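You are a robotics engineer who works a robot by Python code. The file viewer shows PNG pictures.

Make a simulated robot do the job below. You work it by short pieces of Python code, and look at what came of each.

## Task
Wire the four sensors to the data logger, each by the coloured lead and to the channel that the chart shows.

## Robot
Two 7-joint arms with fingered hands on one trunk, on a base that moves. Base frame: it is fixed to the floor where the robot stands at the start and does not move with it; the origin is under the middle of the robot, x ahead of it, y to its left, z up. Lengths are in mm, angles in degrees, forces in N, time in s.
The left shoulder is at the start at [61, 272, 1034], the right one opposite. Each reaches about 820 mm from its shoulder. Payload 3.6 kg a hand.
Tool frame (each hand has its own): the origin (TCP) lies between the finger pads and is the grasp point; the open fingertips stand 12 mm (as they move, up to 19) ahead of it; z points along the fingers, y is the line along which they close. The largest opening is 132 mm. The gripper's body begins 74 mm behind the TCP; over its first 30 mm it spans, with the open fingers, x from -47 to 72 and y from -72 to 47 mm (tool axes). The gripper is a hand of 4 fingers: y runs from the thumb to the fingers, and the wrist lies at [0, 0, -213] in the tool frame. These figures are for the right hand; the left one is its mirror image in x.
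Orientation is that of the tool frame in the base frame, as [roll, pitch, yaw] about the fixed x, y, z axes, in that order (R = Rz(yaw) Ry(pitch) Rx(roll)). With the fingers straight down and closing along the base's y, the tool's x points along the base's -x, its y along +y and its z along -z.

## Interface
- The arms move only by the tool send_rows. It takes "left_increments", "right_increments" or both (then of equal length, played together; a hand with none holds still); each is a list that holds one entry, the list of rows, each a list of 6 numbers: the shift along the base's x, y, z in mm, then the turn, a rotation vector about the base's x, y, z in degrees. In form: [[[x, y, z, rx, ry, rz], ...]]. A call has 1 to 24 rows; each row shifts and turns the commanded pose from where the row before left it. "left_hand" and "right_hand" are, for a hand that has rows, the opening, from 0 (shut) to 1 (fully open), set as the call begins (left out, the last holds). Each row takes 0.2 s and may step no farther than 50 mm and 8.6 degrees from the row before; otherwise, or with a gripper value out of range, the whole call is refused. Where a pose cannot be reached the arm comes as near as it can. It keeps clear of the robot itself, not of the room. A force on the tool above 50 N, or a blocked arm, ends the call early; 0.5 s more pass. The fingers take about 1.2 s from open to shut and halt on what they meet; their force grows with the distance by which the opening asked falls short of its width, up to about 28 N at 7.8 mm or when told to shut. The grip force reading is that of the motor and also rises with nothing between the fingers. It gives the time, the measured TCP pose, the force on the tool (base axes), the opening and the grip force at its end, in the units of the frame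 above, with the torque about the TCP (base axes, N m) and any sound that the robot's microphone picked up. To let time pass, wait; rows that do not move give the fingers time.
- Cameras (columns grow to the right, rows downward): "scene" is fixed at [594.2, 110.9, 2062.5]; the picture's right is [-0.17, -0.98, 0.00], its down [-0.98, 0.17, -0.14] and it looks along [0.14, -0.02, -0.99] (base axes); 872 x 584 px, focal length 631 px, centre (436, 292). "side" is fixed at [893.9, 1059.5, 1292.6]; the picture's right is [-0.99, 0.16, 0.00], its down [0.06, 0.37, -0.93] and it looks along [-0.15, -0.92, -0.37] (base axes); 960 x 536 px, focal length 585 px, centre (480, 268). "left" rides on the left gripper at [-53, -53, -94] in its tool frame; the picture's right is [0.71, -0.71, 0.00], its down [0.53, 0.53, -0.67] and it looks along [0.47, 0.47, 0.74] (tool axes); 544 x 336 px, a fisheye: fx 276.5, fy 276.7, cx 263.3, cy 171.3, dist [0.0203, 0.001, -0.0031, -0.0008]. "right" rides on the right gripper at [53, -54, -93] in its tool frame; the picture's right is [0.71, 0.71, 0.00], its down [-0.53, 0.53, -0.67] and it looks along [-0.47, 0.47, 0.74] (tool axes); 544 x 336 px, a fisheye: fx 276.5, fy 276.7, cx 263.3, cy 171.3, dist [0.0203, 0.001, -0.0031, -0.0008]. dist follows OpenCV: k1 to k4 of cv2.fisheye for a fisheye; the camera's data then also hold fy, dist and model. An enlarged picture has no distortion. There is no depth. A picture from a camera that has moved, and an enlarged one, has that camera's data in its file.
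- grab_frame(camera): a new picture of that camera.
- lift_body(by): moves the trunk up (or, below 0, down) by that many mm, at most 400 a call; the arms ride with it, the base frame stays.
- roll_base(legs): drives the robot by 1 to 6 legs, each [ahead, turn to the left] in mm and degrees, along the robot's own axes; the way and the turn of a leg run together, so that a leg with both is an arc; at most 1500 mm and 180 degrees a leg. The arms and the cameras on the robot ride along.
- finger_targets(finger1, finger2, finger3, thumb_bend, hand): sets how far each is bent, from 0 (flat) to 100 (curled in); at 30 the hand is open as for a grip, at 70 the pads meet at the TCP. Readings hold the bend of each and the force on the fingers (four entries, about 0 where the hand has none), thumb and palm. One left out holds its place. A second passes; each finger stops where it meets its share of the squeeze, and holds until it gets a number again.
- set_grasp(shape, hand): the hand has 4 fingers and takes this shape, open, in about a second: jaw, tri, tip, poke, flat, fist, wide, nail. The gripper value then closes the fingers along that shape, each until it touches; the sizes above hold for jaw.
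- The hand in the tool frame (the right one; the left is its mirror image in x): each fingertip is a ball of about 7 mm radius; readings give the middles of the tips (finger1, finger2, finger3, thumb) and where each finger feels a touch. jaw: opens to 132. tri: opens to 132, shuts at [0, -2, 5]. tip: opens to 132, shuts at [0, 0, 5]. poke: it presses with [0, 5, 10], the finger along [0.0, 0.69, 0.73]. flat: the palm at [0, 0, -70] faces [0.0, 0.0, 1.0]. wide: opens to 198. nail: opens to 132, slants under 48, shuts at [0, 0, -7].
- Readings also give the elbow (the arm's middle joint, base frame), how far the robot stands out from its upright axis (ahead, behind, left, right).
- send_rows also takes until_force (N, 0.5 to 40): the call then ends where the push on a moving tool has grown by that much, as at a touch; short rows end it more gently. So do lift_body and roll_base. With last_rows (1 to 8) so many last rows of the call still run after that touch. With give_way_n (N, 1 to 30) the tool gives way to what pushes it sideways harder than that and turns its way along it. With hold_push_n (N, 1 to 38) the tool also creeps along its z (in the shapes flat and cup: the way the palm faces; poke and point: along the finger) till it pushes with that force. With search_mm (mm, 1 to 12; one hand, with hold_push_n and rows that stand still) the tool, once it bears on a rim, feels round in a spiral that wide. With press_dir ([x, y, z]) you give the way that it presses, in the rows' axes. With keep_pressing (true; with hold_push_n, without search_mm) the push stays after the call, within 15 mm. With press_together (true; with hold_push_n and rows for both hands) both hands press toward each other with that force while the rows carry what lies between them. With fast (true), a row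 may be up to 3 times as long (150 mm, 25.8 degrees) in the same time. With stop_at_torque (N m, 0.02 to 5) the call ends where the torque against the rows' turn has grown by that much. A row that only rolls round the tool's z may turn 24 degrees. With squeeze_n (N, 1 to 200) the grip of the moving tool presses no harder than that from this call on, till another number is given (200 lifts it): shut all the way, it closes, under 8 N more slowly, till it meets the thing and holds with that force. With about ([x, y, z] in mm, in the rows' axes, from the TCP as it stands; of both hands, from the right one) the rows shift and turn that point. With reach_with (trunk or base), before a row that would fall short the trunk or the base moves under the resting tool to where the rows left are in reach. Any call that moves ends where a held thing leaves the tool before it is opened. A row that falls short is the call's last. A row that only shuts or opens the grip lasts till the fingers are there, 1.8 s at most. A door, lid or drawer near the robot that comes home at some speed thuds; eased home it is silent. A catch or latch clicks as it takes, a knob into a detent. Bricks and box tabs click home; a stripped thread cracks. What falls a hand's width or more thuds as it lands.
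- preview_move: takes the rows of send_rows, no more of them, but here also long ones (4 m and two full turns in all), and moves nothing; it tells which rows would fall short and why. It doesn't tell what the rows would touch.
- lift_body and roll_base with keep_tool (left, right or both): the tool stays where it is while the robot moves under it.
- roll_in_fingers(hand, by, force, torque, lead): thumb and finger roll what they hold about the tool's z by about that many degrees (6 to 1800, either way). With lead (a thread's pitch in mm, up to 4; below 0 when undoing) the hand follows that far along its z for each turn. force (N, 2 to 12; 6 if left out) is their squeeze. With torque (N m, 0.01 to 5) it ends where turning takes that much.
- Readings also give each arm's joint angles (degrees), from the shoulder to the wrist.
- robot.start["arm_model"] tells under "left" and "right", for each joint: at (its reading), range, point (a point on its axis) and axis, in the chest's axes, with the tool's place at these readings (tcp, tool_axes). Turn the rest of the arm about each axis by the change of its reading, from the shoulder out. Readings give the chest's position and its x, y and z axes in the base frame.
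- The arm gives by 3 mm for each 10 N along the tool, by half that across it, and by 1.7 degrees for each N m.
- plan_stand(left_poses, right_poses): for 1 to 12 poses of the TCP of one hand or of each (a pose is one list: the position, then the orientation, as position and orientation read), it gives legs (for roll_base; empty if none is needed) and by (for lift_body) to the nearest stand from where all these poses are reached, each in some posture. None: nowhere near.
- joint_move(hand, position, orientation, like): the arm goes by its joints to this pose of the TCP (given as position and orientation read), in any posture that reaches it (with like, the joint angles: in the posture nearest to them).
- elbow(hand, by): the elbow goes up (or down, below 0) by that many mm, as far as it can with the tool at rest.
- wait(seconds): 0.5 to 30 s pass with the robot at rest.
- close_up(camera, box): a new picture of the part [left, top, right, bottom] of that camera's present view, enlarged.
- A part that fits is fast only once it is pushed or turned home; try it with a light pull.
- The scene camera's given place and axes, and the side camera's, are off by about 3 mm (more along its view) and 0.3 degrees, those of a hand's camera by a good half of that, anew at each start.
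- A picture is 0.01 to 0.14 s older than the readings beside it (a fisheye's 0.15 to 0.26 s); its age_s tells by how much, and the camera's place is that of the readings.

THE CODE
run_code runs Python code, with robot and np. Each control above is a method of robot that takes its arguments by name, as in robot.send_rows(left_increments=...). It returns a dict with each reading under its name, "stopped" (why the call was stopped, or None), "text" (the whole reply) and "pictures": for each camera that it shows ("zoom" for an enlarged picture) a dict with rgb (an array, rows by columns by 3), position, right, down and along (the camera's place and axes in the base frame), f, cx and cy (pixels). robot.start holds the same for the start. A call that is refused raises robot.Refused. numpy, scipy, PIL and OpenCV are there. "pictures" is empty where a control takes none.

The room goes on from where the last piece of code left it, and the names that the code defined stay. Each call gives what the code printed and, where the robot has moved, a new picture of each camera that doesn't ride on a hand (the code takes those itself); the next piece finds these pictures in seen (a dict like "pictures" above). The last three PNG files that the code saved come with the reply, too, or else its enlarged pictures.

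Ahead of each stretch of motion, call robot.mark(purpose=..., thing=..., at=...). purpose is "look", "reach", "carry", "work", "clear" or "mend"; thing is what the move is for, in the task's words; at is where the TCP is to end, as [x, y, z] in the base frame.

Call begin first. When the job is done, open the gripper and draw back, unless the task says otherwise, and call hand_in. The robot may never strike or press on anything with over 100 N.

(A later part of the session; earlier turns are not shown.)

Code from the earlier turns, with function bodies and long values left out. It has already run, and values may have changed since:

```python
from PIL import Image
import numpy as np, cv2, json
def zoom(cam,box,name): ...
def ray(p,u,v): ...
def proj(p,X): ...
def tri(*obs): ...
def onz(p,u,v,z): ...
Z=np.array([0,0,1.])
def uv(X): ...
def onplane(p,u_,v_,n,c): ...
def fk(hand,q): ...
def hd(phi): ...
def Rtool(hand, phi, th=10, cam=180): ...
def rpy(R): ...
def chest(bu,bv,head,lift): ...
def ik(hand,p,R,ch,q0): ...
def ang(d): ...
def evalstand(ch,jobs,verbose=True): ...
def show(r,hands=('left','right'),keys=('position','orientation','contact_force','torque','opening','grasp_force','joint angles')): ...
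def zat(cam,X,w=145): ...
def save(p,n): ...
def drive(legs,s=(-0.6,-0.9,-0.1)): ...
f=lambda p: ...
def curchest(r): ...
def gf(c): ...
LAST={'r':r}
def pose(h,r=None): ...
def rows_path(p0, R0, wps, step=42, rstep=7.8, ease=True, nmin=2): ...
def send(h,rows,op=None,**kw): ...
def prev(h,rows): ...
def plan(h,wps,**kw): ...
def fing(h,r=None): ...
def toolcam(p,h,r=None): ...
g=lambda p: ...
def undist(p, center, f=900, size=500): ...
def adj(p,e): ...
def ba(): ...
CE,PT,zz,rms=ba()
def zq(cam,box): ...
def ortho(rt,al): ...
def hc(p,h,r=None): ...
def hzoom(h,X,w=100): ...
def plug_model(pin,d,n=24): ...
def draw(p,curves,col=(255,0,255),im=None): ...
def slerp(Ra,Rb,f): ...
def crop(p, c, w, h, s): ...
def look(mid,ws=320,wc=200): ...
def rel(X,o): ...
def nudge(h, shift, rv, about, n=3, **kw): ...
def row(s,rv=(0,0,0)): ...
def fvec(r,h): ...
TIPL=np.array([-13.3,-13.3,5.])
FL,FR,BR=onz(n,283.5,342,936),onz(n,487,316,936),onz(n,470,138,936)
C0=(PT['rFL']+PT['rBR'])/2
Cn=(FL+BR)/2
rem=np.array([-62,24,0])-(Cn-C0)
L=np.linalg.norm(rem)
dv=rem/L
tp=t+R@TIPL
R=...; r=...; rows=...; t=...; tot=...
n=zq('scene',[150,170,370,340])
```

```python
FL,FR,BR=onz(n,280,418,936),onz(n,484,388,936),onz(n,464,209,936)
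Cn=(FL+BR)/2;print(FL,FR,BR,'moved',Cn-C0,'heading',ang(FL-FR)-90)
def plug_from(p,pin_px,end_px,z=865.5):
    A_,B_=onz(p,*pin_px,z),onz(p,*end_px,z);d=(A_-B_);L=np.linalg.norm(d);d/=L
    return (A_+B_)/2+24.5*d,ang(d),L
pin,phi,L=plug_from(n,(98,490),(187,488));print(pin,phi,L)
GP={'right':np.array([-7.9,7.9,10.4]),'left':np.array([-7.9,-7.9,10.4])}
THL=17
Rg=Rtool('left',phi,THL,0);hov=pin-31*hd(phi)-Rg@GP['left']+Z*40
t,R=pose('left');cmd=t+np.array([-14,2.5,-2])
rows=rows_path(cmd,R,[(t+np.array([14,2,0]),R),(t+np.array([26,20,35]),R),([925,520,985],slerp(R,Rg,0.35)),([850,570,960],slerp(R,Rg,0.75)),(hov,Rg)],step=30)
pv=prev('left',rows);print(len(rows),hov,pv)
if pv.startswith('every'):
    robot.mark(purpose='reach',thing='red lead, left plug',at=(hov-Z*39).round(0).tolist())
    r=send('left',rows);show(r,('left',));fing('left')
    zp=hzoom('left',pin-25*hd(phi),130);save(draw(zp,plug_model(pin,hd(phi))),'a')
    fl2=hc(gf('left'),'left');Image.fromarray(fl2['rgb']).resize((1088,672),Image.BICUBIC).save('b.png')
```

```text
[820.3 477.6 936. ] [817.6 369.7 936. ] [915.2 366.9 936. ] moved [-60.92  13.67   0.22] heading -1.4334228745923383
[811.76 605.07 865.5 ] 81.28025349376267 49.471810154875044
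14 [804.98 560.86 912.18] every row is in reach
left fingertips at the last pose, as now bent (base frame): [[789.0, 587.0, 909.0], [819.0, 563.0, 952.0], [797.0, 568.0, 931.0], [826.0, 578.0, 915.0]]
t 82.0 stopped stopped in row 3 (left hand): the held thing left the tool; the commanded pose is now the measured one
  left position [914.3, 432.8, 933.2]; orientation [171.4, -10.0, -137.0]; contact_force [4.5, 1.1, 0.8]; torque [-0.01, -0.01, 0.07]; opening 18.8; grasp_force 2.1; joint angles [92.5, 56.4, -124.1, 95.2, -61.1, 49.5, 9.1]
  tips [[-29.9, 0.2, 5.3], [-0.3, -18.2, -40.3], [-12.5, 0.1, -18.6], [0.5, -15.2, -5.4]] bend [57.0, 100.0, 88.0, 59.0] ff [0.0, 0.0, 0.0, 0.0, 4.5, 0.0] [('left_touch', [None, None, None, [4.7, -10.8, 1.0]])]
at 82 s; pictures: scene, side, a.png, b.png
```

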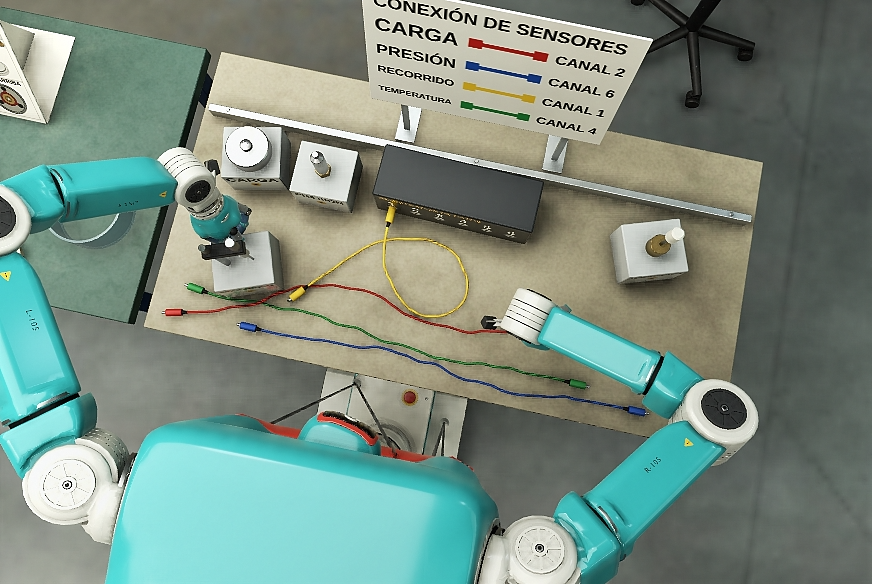

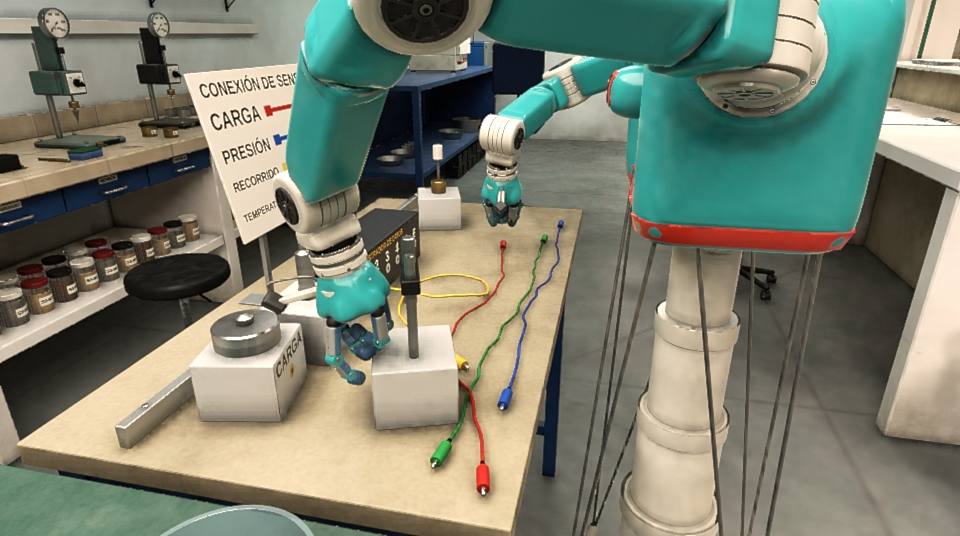

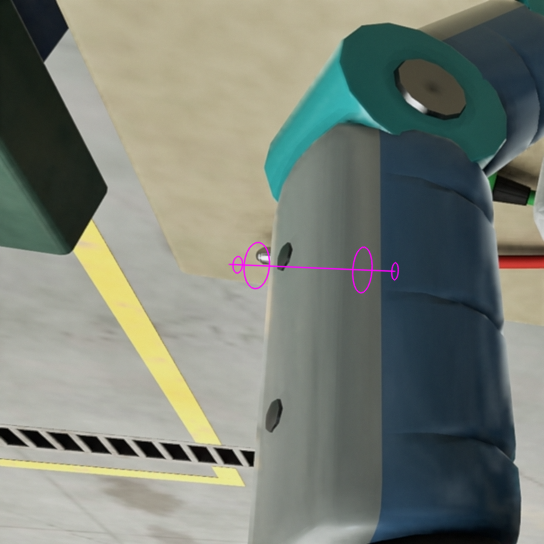

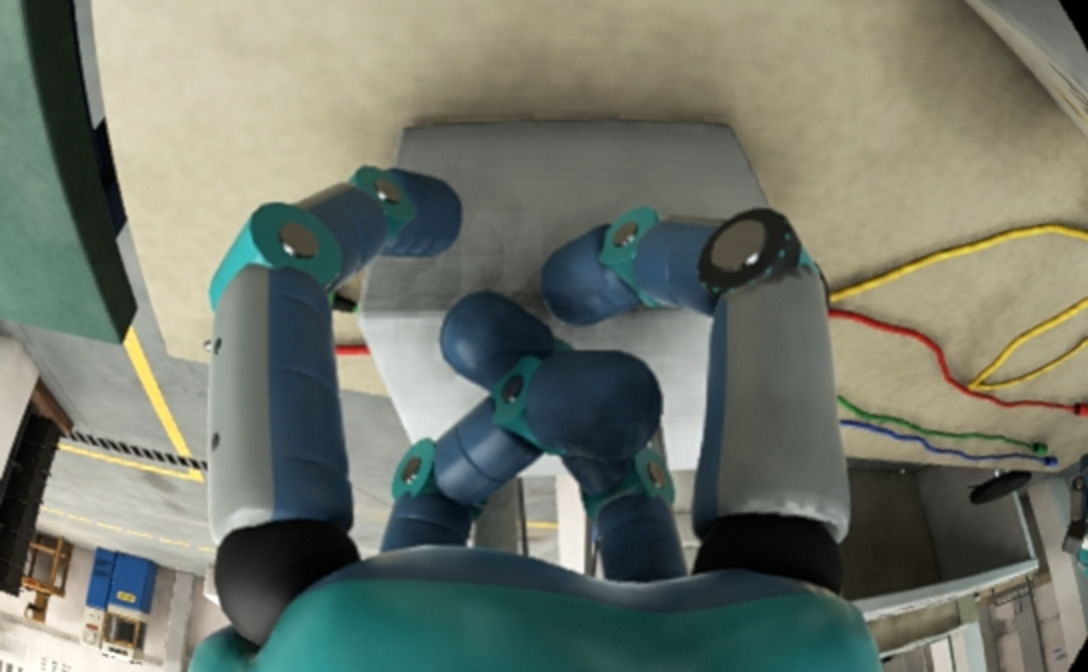

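```python
t,R=pose('left')
rows=plan('left',[(t+np.array([22,10,18]),R),([930,510,982],slerp(R,Rg,0.3)),([850,570,960],slerp(R,Rg,0.75)),(hov,Rg)],step=30)
r=send('left',rows);show(r,('left',));fing('left')
zp=hzoom('left',pin-25*hd(phi),130);save(draw(zp,plug_model(pin,hd(phi))),'a')
fl2=hc(gf('left'),'left');Image.fromarray(fl2['rgb']).resize((1088,672),Image.BICUBIC).save('b.png')
```

```text
t 85.1 stopped None
  left position [802.5, 560.5, 913.2]; orientation [-168.2, 11.6, -52.3]; contact_force [0.4, 0.0, 0.1]; torque [0.02, 0.0, -0.02]; opening 18.3; grasp_force 0.1; joint angles [80.2, 72.5, -121.6, 131.9, -119.3, 65.2, 141.0]
  tips [[-29.9, 0.2, 5.3], [-0.3, -18.2, -40.3], [-12.5, 0.1, -18.6], [-0.9, -14.4, -6.1]] bend [57.0, 100.0, 88.0, 61.0] ff [0.0, 0.1, 0.0, 0.1, 0.1, 0.0] []
at 85 s; pictures: scene, side, a.png, b.png
```

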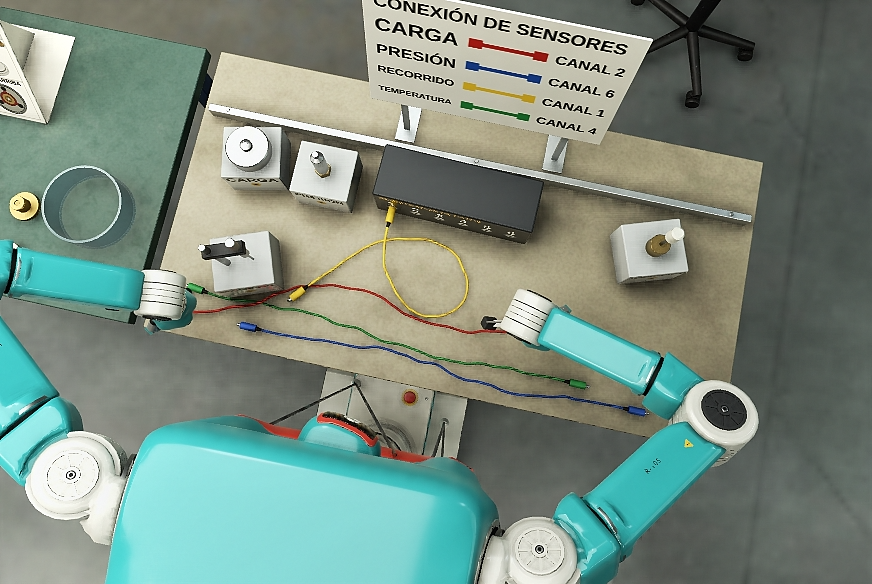

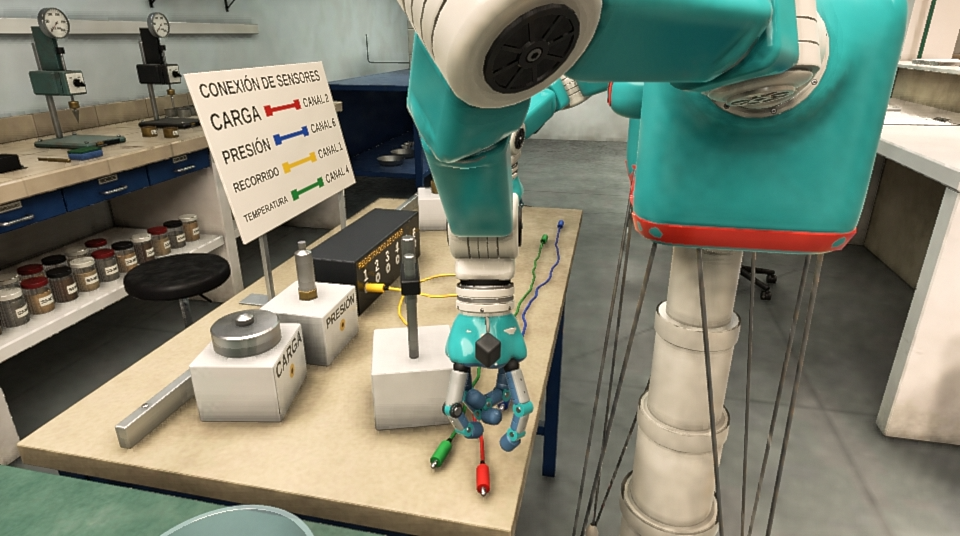

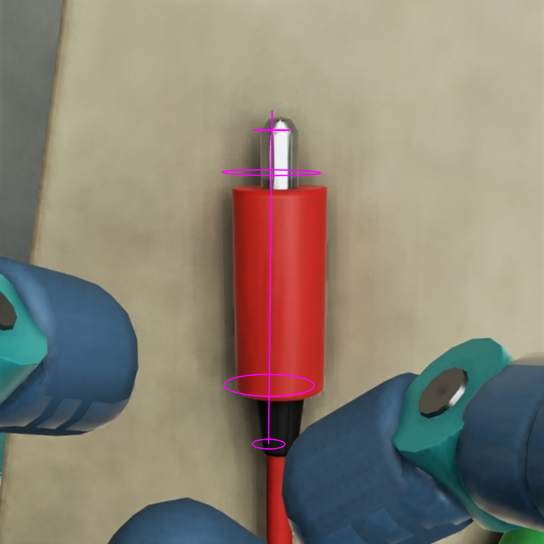

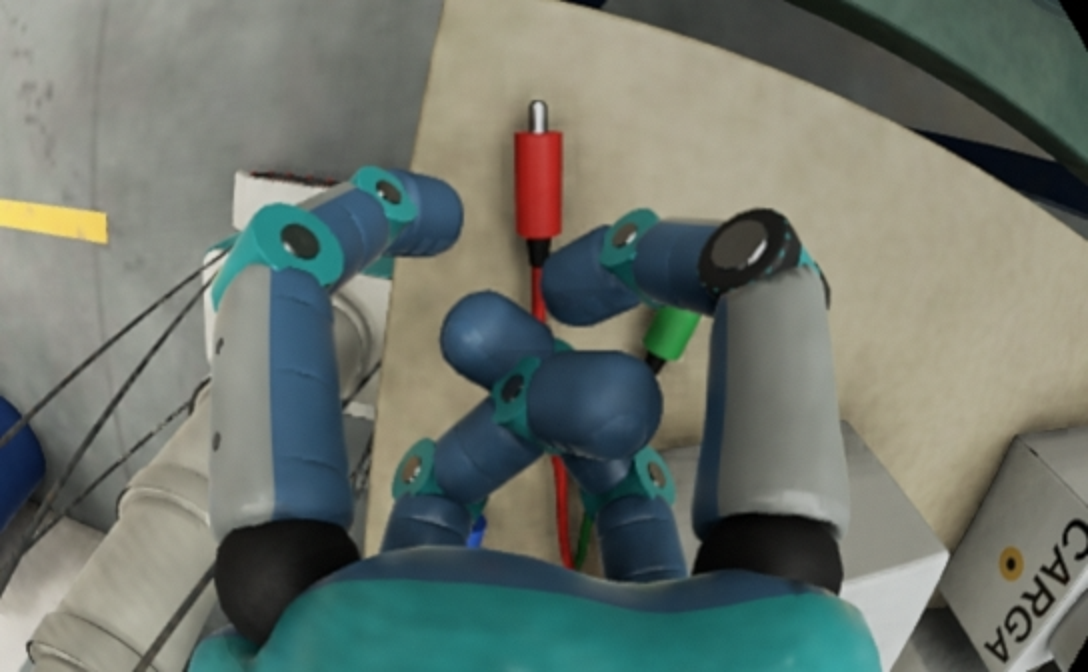

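```python
def plug_model(pin,d,n=24):
    d=np.array(d,float);a=np.cross(d,Z);a/=np.linalg.norm(a);b=np.cross(a,d);th=np.linspace(0,2*np.pi,n+1)
    ring=lambda s,rr:[pin-d*s+rr*(np.cos(t)*a+np.sin(t)*b) for t in th]
    return [ring(10,7),ring(40,7),ring(49.5,2.8),ring(2.5,2.5),[pin,pin-d*49.5]]
A_,B_=onz(zp,280,117,865.5),onz(zp,279.5,388,865.5);print(A_,B_,np.linalg.norm(A_-B_),ang(A_-B_),'width',np.linalg.norm(onz(zp,232,195,865.5)-onz(zp,327.5,195,865.5)))
r=robot.finger_targets(finger1=58,thumb_bend=57,hand='left');LAST['r']=r;fing('left')
zp=hzoom('left',pin-25*hd(phi),130);save(draw(zp,plug_model(A_,hd(ang(A_-B_)))),'a')
```

```text
[812.7 604.1 865.5] [807.4 566.3 865.5] 38.1697524225663 82.01849696311922 width 13.746272221951688
  tips [[-29.9, 0.2, 5.3], [-0.3, -18.2, -40.3], [-12.5, 0.1, -18.6], [-0.1, -24.6, 2.0]] bend [57.0, 100.0, 88.0, 56.0] ff [0.0, 0.0, 0.0, 0.0, 0.1, 0.0] []
at 86 s; pictures: scene, side, a.png
```

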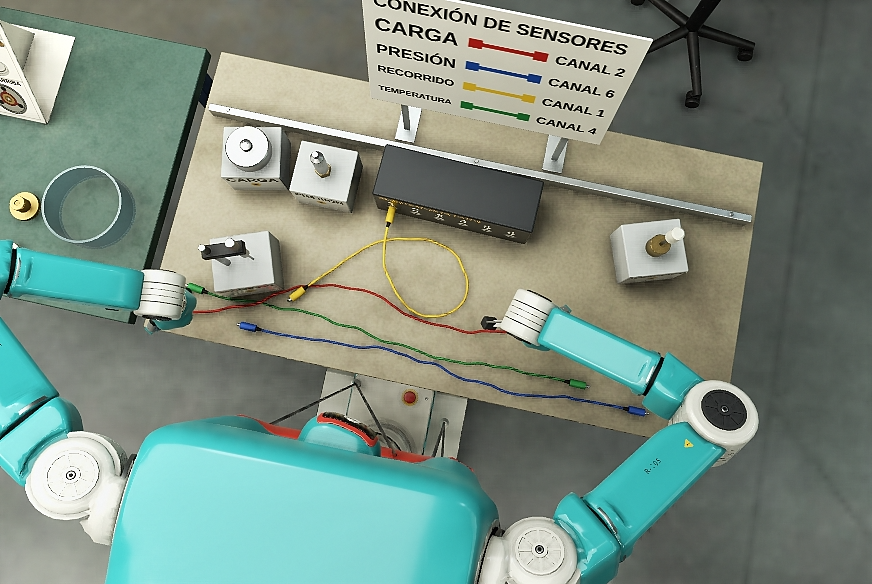

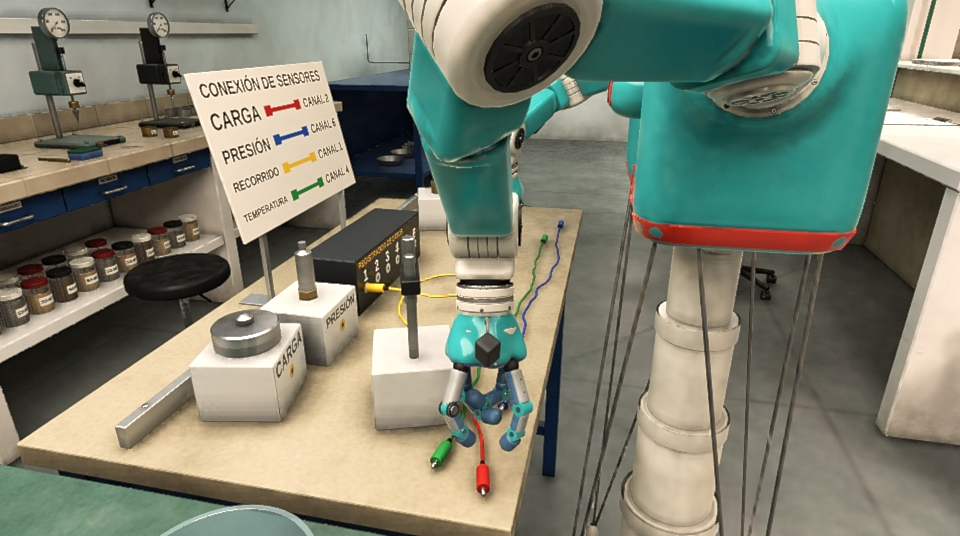

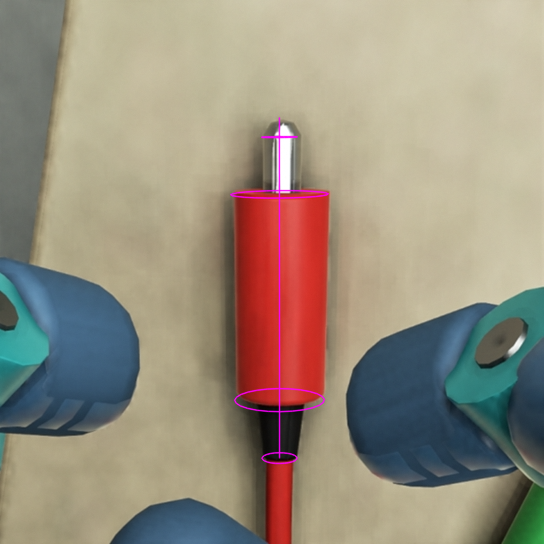

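```python
pin=np.array([812.7,604.0,865.5]);phi=81.8
Rg=Rtool('left',phi,THL,0);tg=pin-31*hd(phi)-Rg@GP['left']+Z*1.0;print(tg)
rows=plan('left',[(tg+Z*14,Rg),(tg,Rg)],step=9)+[row(-2*Z)]*5+[row(3.8*Z)]
r=send('left',rows,until_force=1.8,last_rows=1)
show(r,('left',));fing('left');t,R=pose('left');print([t+R@np.array(x) for x in r['left_fingertips']])
zp=hzoom('left',pin-25*hd(phi),130);save(draw(zp,plug_model(pin,hd(phi))),'a');save(zat('side',pin+Z*10,160),'b')
```

```text
[806.32 559.73 873.18]
t 90.2 stopped None
  left position [806.3, 560.7, 870.6]; orientation [-167.9, 11.9, -52.2]; contact_force [0.6, 0.2, 0.0]; torque [-0.01, 0.0, -0.03]; opening 25.4; grasp_force 0.1; joint angles [74.3, 67.1, -121.4, 125.2, -122.9, 62.6, 142.6]
  tips [[-26.7, 0.2, 3.5], [-0.3, -18.2, -40.3], [-12.5, 0.1, -18.6], [-0.5, -28.6, 4.8]] bend [58.0, 100.0, 88.0, 56.0] ff [0.0, 0.1, 0.0, 0.1, 0.0, 0.0] [('a touch in row 11; it went on from row 12', '')]
[array([790.27, 582.24, 872.72]), array([818.97, 559.62, 912.95]), array([797.94, 564.96, 890.95]), array([829.06, 578.63, 871.98])]
at 90 s; pictures: scene, side, a.png, b.png
```

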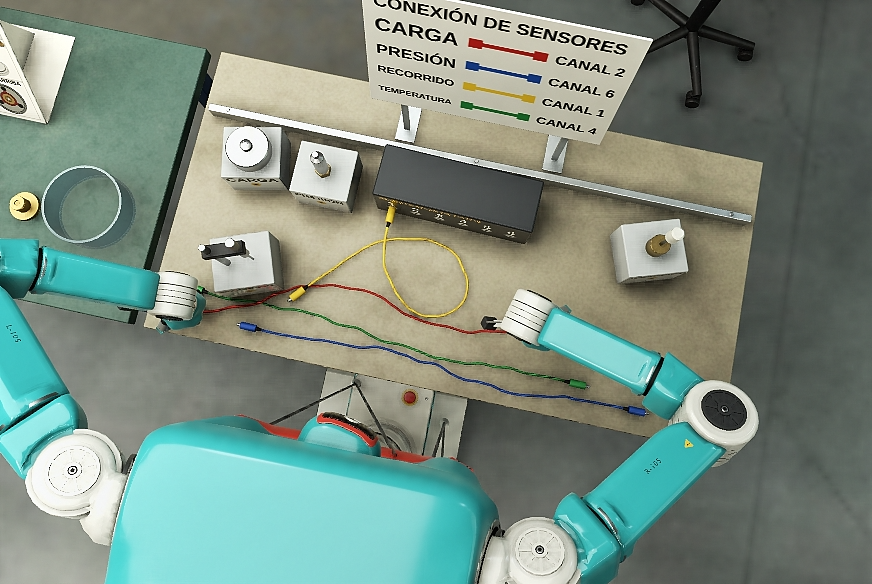

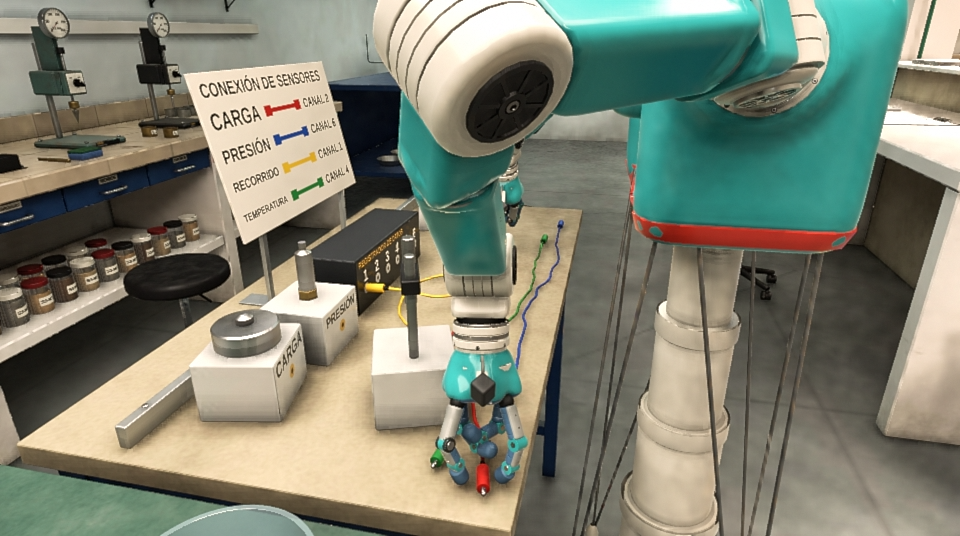

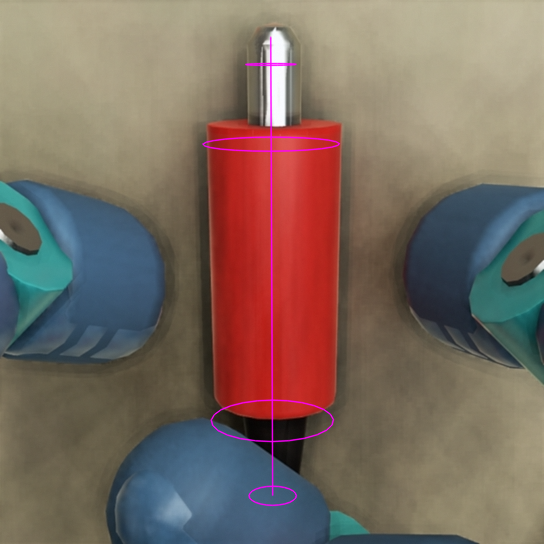

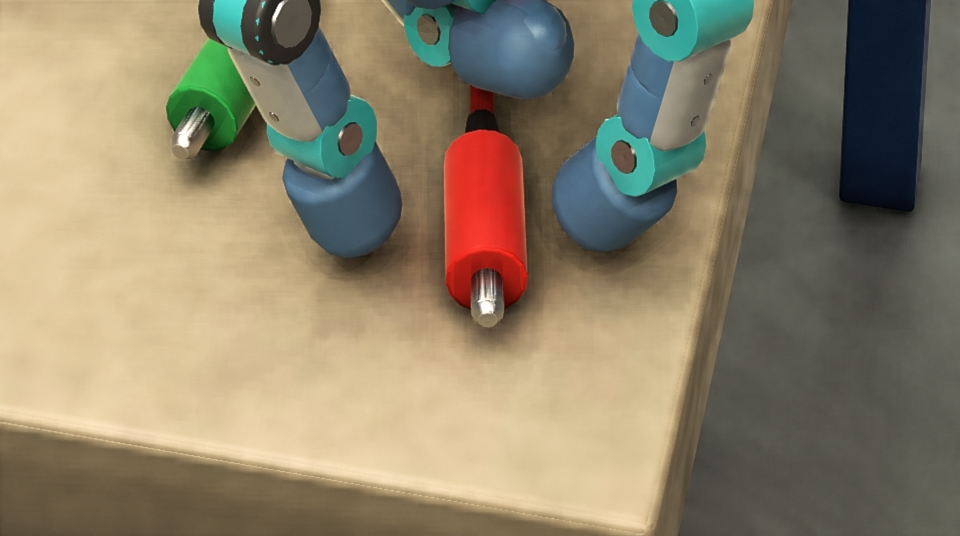

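```python
r=robot.finger_targets(finger1=70,thumb_bend=70,hand='left');LAST['r']=r
show(r,('left',));fing('left');t,R=pose('left')
zp=hzoom('left',pin-25*hd(phi),130);save(draw(zp,plug_model(pin,hd(phi))),'a');save(zat('side',pin+Z*10,160),'b')
```

```text
t 91.5 stopped None
  left position [806.6, 561.9, 873.4]; orientation [-167.8, 12.3, -52.4]; contact_force [-0.3, 1.0, 10.3]; torque [0.19, 0.14, -0.02]; opening 9.6; grasp_force 8.6; joint angles [74.8, 67.2, -121.4, 125.4, -122.2, 63.1, 142.3]
  tips [[-19.2, 0.3, 10.4], [0.1, -16.7, -41.7], [-13.4, -0.3, -19.1], [0.1, 5.5, -3.9]] bend [60.0, 100.0, 88.0, 83.0] ff [12.4, 0.0, 0.0, 0.0, 4.7, 0.0] [('left_touch', [[-19.9, 2.8, 15.6], None, None, [-1.9, 3.5, -1.7]])]
at 92 s; pictures: scene, side, a.png, b.png
```

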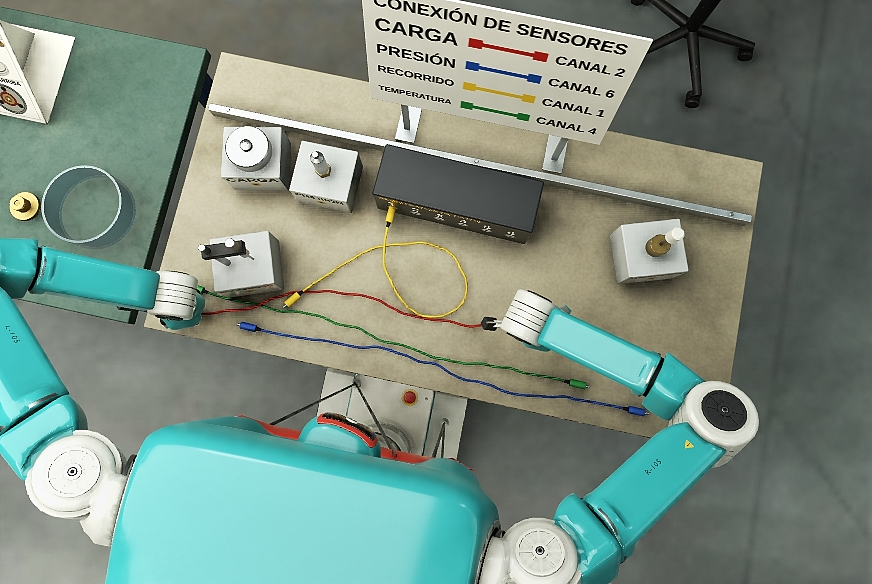

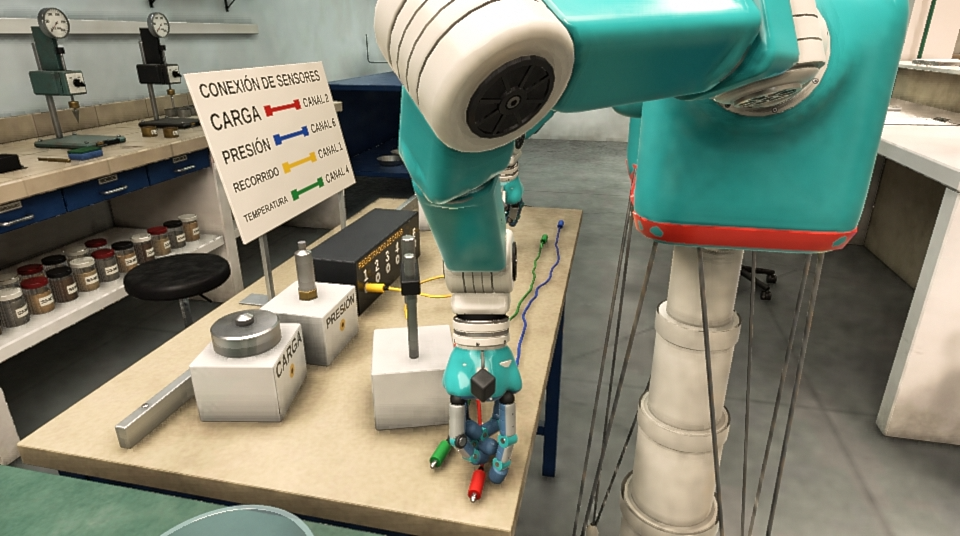

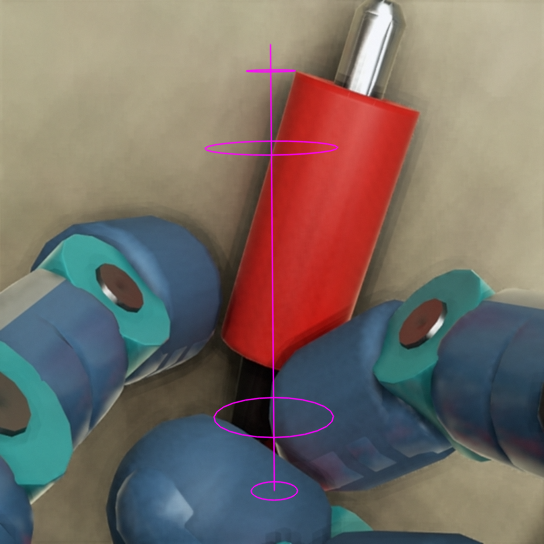

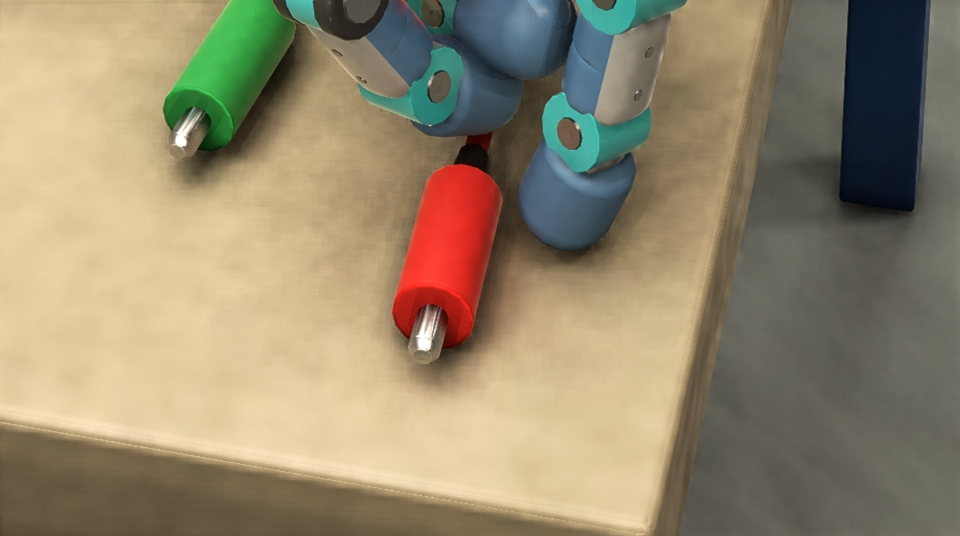

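```python
Ff,Bb=onz(zp,358,92,864.5),onz(zp,256,345,864.5);d=(Ff-Bb)/np.linalg.norm(Ff-Bb);print(Ff,Bb,np.linalg.norm(Ff-Bb),ang(d))
pin=(Ff+Bb)/2+25*d;phi=ang(d)
GP['left']=np.array([-7.9,7.9,10.4]);THL=15
Rg=Rtool('left',phi,THL,-90);print(Rg@np.array([-1,1,0])/2**.5,hd(phi))
hov=pin-32*hd(phi)-Rg@GP['left']+Z*35
t,R=pose('left');cmd=t-Z*2.8
rows=rows_path(cmd,R,[(t+Z*22,R),(hov,Rg)],step=14)
pv=prev('left',rows);print(len(rows),pv)
robot.mark(purpose='mend',thing='red lead, left plug',at=(hov-Z*35).round(0).tolist())
if pv.startswith('every'):
    r=send('left',rows,op=0.29);show(r,('left',));fing('left')
    save(zat('side',pin+Z*20,200),'b')
    fl2=hc(gf('left'),'left');Image.fromarray(fl2['rgb']).resize((1088,672),Image.BICUBIC).save('a.png')
```

```text
[821.  598.1 864.5] [806.2 572.9 864.5] 29.224647132172546 59.57421619803887
[0.49 0.83 0.26] [0.51 0.86 0.  ]
17 every row is in reach
left fingertips at the last pose, as now bent (base frame): [[822.0, 573.0, 899.0], [803.0, 540.0, 942.0], [813.0, 565.0, 928.0], [802.0, 566.0, 912.0]]
t 96.4 stopped None
  left position [802.2, 566.5, 905.7]; orientation [169.8, 10.5, -166.0]; contact_force [-0.2, 0.1, 0.3]; torque [0.0, -0.02, -0.01]; opening 38.7; grasp_force 0.1; joint angles [79.4, 74.8, -125.0, 135.0, -131.0, 62.4, 35.7]
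  tips [[-26.2, -0.1, 4.7], [-0.1, 26.0, 4.8], [24.9, 0.3, 4.9], [0.1, -26.0, 4.9]] bend [59.0, 59.0, 58.0, 58.0] ff [0.1, 0.0, 0.1, 0.0, 0.1, 0.0] []
at 96 s; pictures: scene, side, b.png, a.png
```

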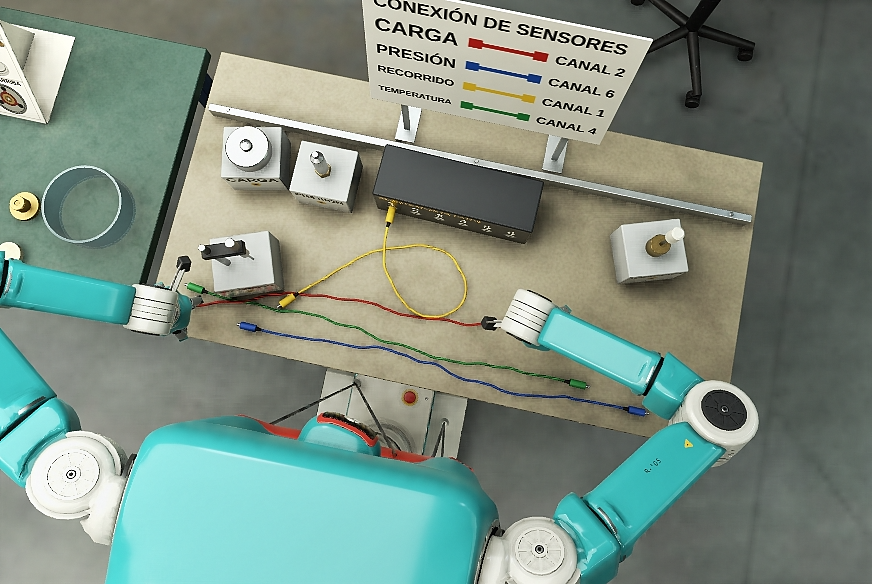

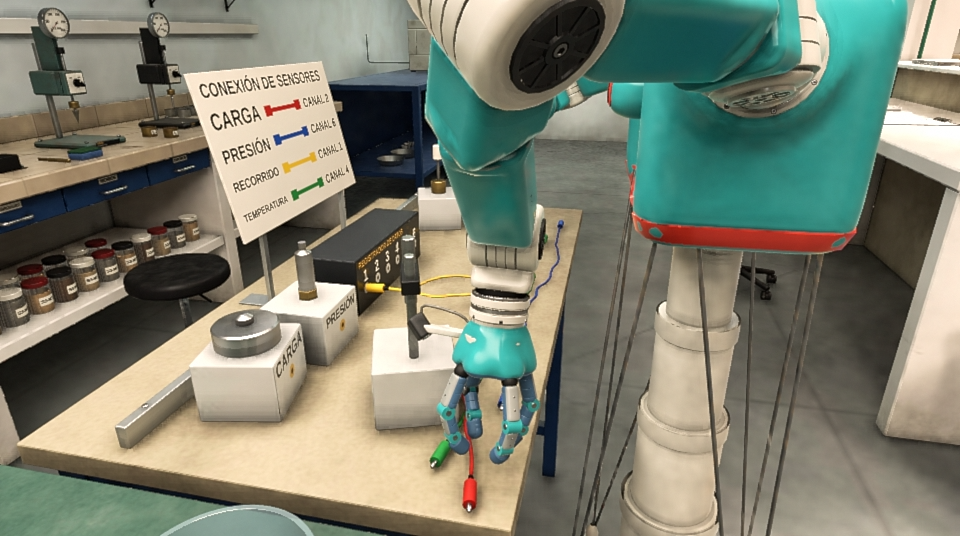

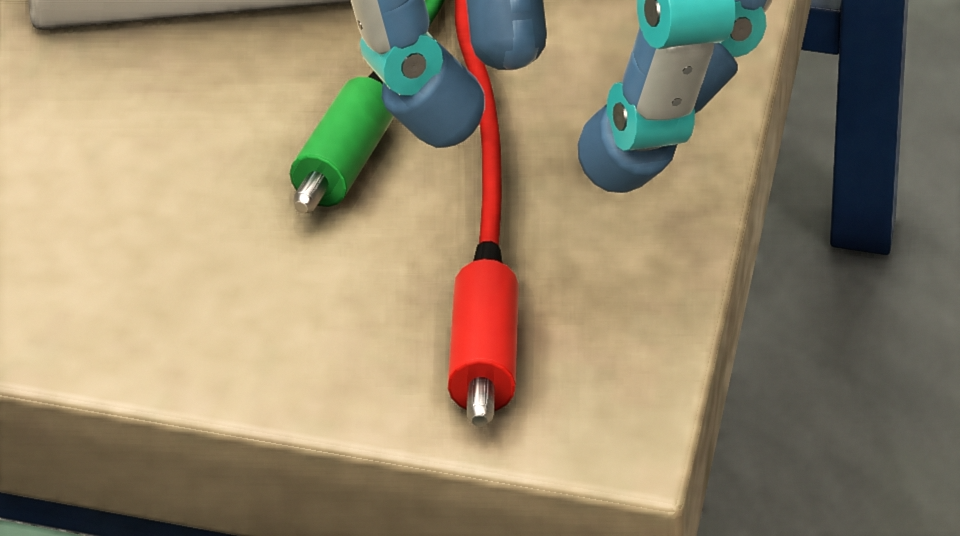

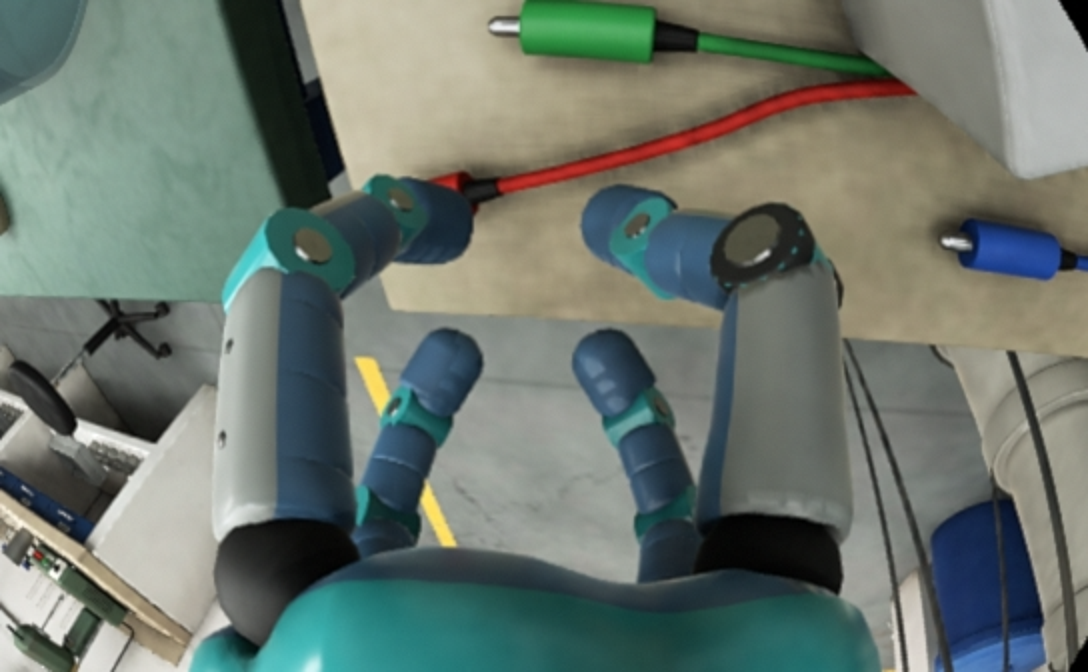

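```python
zs=zat('side',pin+Z*20,200)
print('relief end',tri((zs,488.5,247),(fl2,248.5,93.5)))
for z in (864,865.5): print(z,plug_from(zs,(480.5,415),(488.5,247),z), onz(zs,482,387,z))
r=robot.finger_targets(thumb_bend=100,finger3=63,hand='left');LAST['r']=r;fing('left')
r=robot.finger_targets(finger3=90,hand='left');LAST['r']=r;fing('left')
fl2=hc(gf('left'),'left');Image.fromarray(fl2['rgb']).resize((1088,672),Image.BICUBIC).save('a.png')
```

```text
relief end (array([820. , 576.8, 866.9]), [0.0, 0.0])
864 (array([828.53, 621.59, 864.  ]), np.float64(79.45273354131446), np.float64(48.62149730314766)) [827.1 613.9 864. ]
865.5 (array([828.75, 623.18, 865.5 ]), np.float64(79.40941780495382), np.float64(48.424890294145264)) [827.3 615.5 865.5]
  tips [[-26.2, -0.1, 4.7], [-0.1, 26.0, 4.8], [16.9, 0.6, 4.5], [-0.2, 23.7, -32.8]] bend [59.0, 59.0, 63.0, 100.0] ff [0.1, 0.0, 0.0, 0.0, 0.0, 0.0] []
  tips [[-26.2, -0.1, 4.7], [-0.1, 26.0, 4.8], [-12.0, 0.3, -17.5], [0.1, 23.8, -34.8]] bend [59.0, 59.0, 87.0, 100.0] ff [0.0, 0.0, 0.0, 0.0, 0.0, 0.1] []
at 99 s; pictures: scene, side, a.png
```

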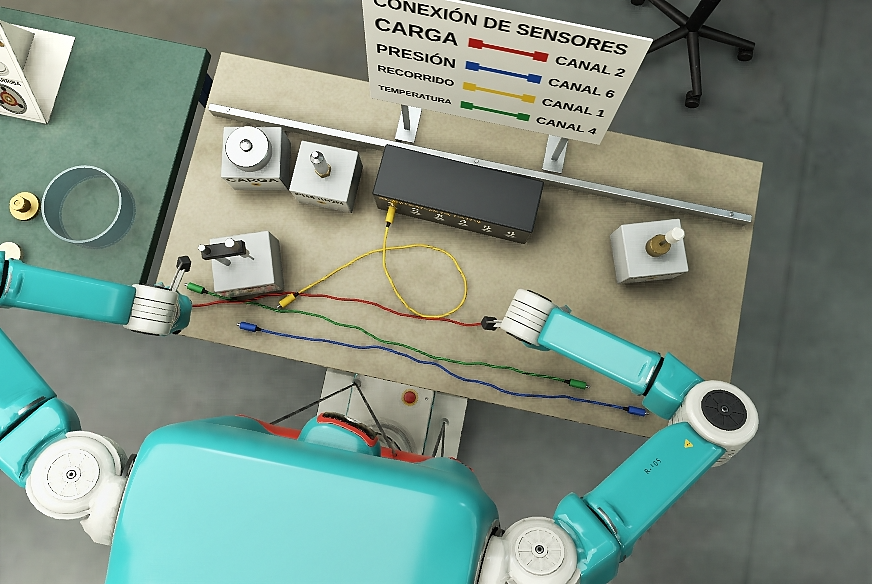

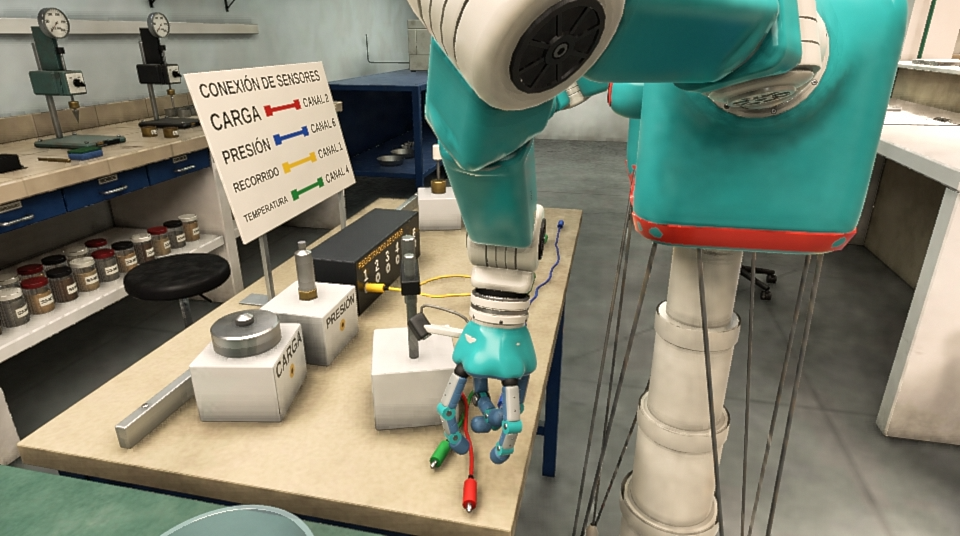

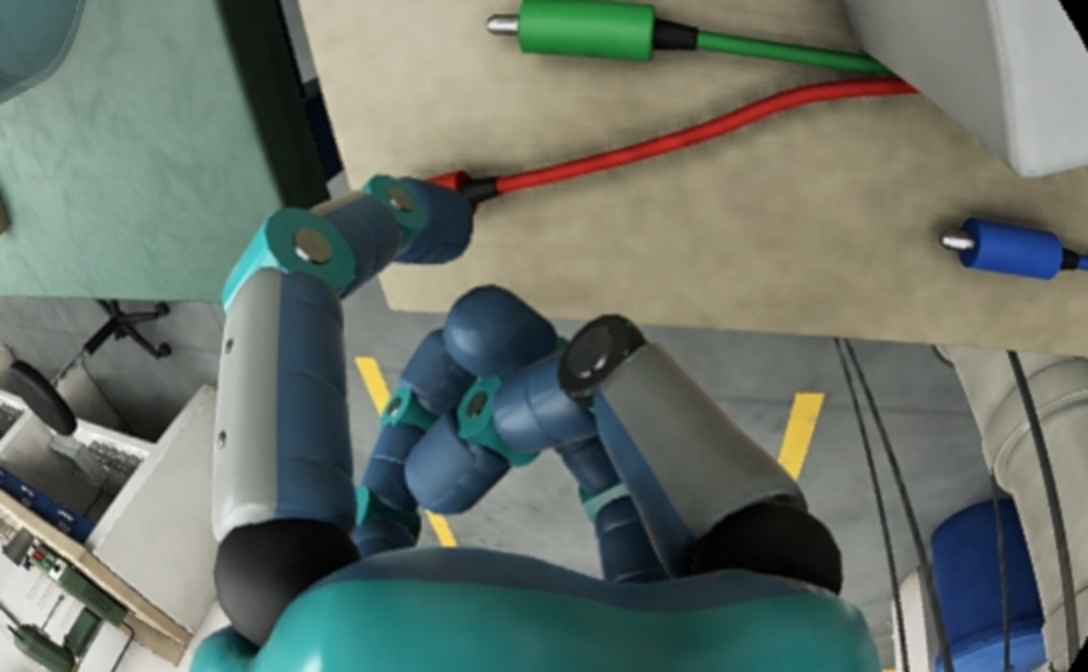

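```python
pin=np.array([828.8,623.8,865.5]);phi=79.4
Rg=Rtool('left',phi,THL,-90);tg=pin-31*hd(phi)-Rg@GP['left'];tg[2]=872;print(tg)
robot.mark(purpose='reach',thing='red lead, left plug',at=tg.round(0).tolist())
rows=plan('left',[(tg+Z*18,Rg),(tg,Rg)],step=9,rstep=6)+[row(-2*Z)]*5+[row(4.9*Z)]
r=send('left',rows,until_force=1.8,last_rows=1)
show(r,('left',));fing('left');t,R=pose('left');print([t+R@np.array(x) for x in r['left_fingertips']])
zp=hzoom('left',pin-25*hd(phi),130);save(draw(zp,plug_model(pin,hd(phi))),'a');zs=zat('side',pin+Z*10,160);save(zs,'b')
```

```text
[820.62 580.08 872.  ]
t 103.1 stopped stopped in row 13 (left hand): the held thing left the tool; the commanded pose is now the measured one
  left position [820.1, 579.8, 872.0]; orientation [169.1, 10.5, -146.8]; contact_force [0.2, 0.0, 0.3]; torque [-0.03, -0.01, -0.01]; opening 38.8; grasp_force 0.0; joint angles [73.4, 72.5, -120.8, 124.2, -123.2, 59.4, 44.6]
  tips [[-26.2, -0.1, 4.7], [-0.1, 26.0, 4.8], [-13.2, 0.1, -18.8], [0.1, 23.8, -34.8]] bend [59.0, 59.0, 87.0, 100.0] ff [0.1, 0.1, 0.0, 0.0, 0.0, 0.1] [('a touch in row 11; it went on from row 13', '')]
[array([841.93, 595.03, 872.22]), array([805.67, 601.96, 872.22]), array([830.04, 582.17, 892.58]), array([804.93, 589.94, 910.01])]
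at 103 s; pictures: scene, side, a.png, b.png
```

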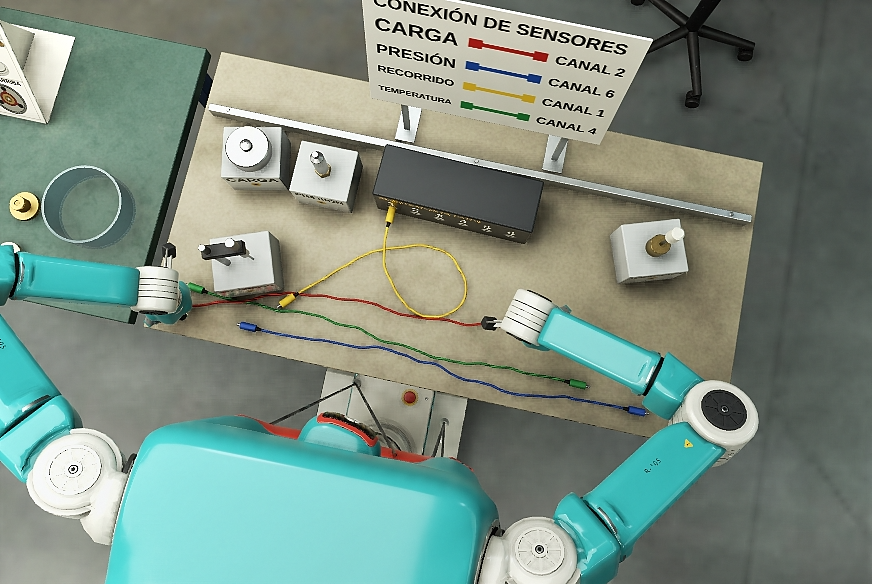

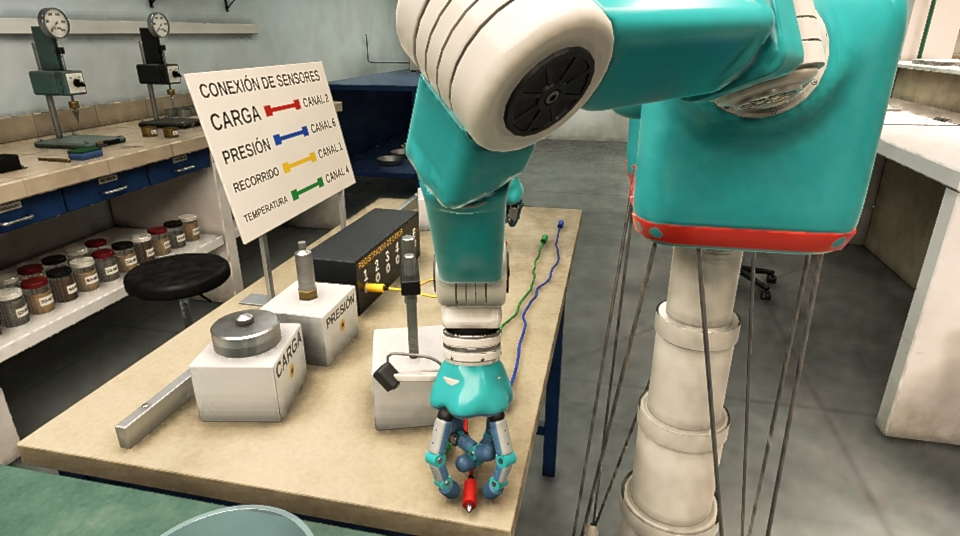

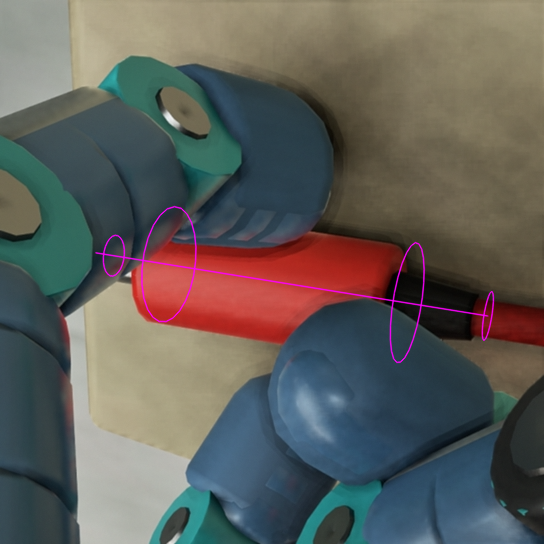

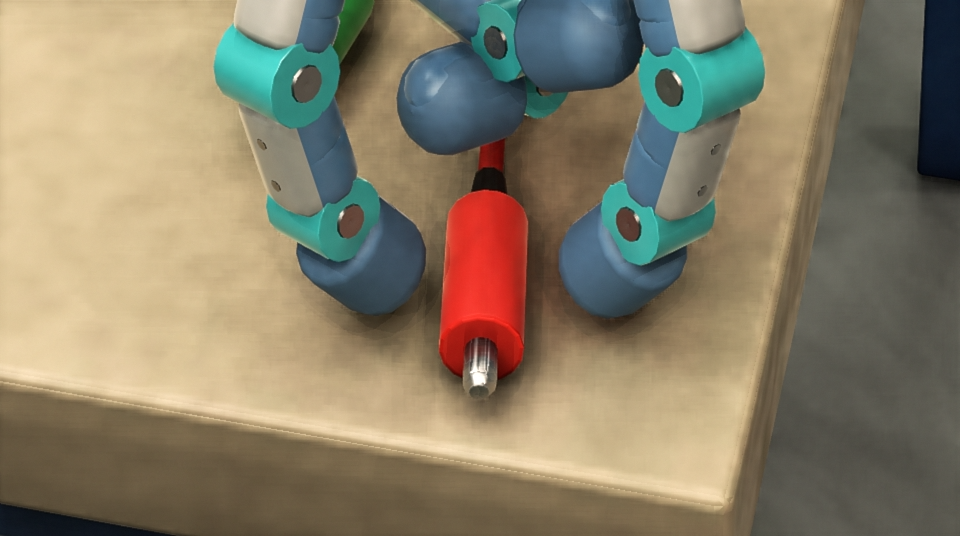

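```python
r=send('left',[row(1.4*hd(phi-90)+0.8*hd(phi))])
r=robot.finger_targets(finger1=70,finger2=70,hand='left');LAST['r']=r
show(r,('left',));fing('left');t,R=pose('left')
zp=hzoom('left',pin-25*hd(phi),130);save(draw(zp,plug_model(pin,hd(phi))),'a');zs=zat('side',pin+Z*10,160);save(zs,'b')
```

```text
t 104.8 stopped None
  left position [822.3, 580.4, 873.8]; orientation [169.0, 10.9, -146.7]; contact_force [0.4, 0.0, 7.7]; torque [0.12, -0.04, 0.01]; opening 37.8; grasp_force 6.7; joint angles [73.8, 72.8, -120.7, 124.2, -122.9, 59.7, 44.3]
  tips [[-16.1, -0.1, 10.4], [-0.3, 16.6, 9.2], [-13.2, 0.1, -18.8], [0.1, 23.8, -34.8]] bend [62.0, 62.0, 87.0, 100.0] ff [9.1, 5.0, 0.1, 0.1, 0.0, 0.0] [('left_touch', [[-14.3, 0.3, 12.7], [-3.0, 14.1, 10.0], None, None])]
at 105 s; pictures: scene, side, a.png, b.png
```

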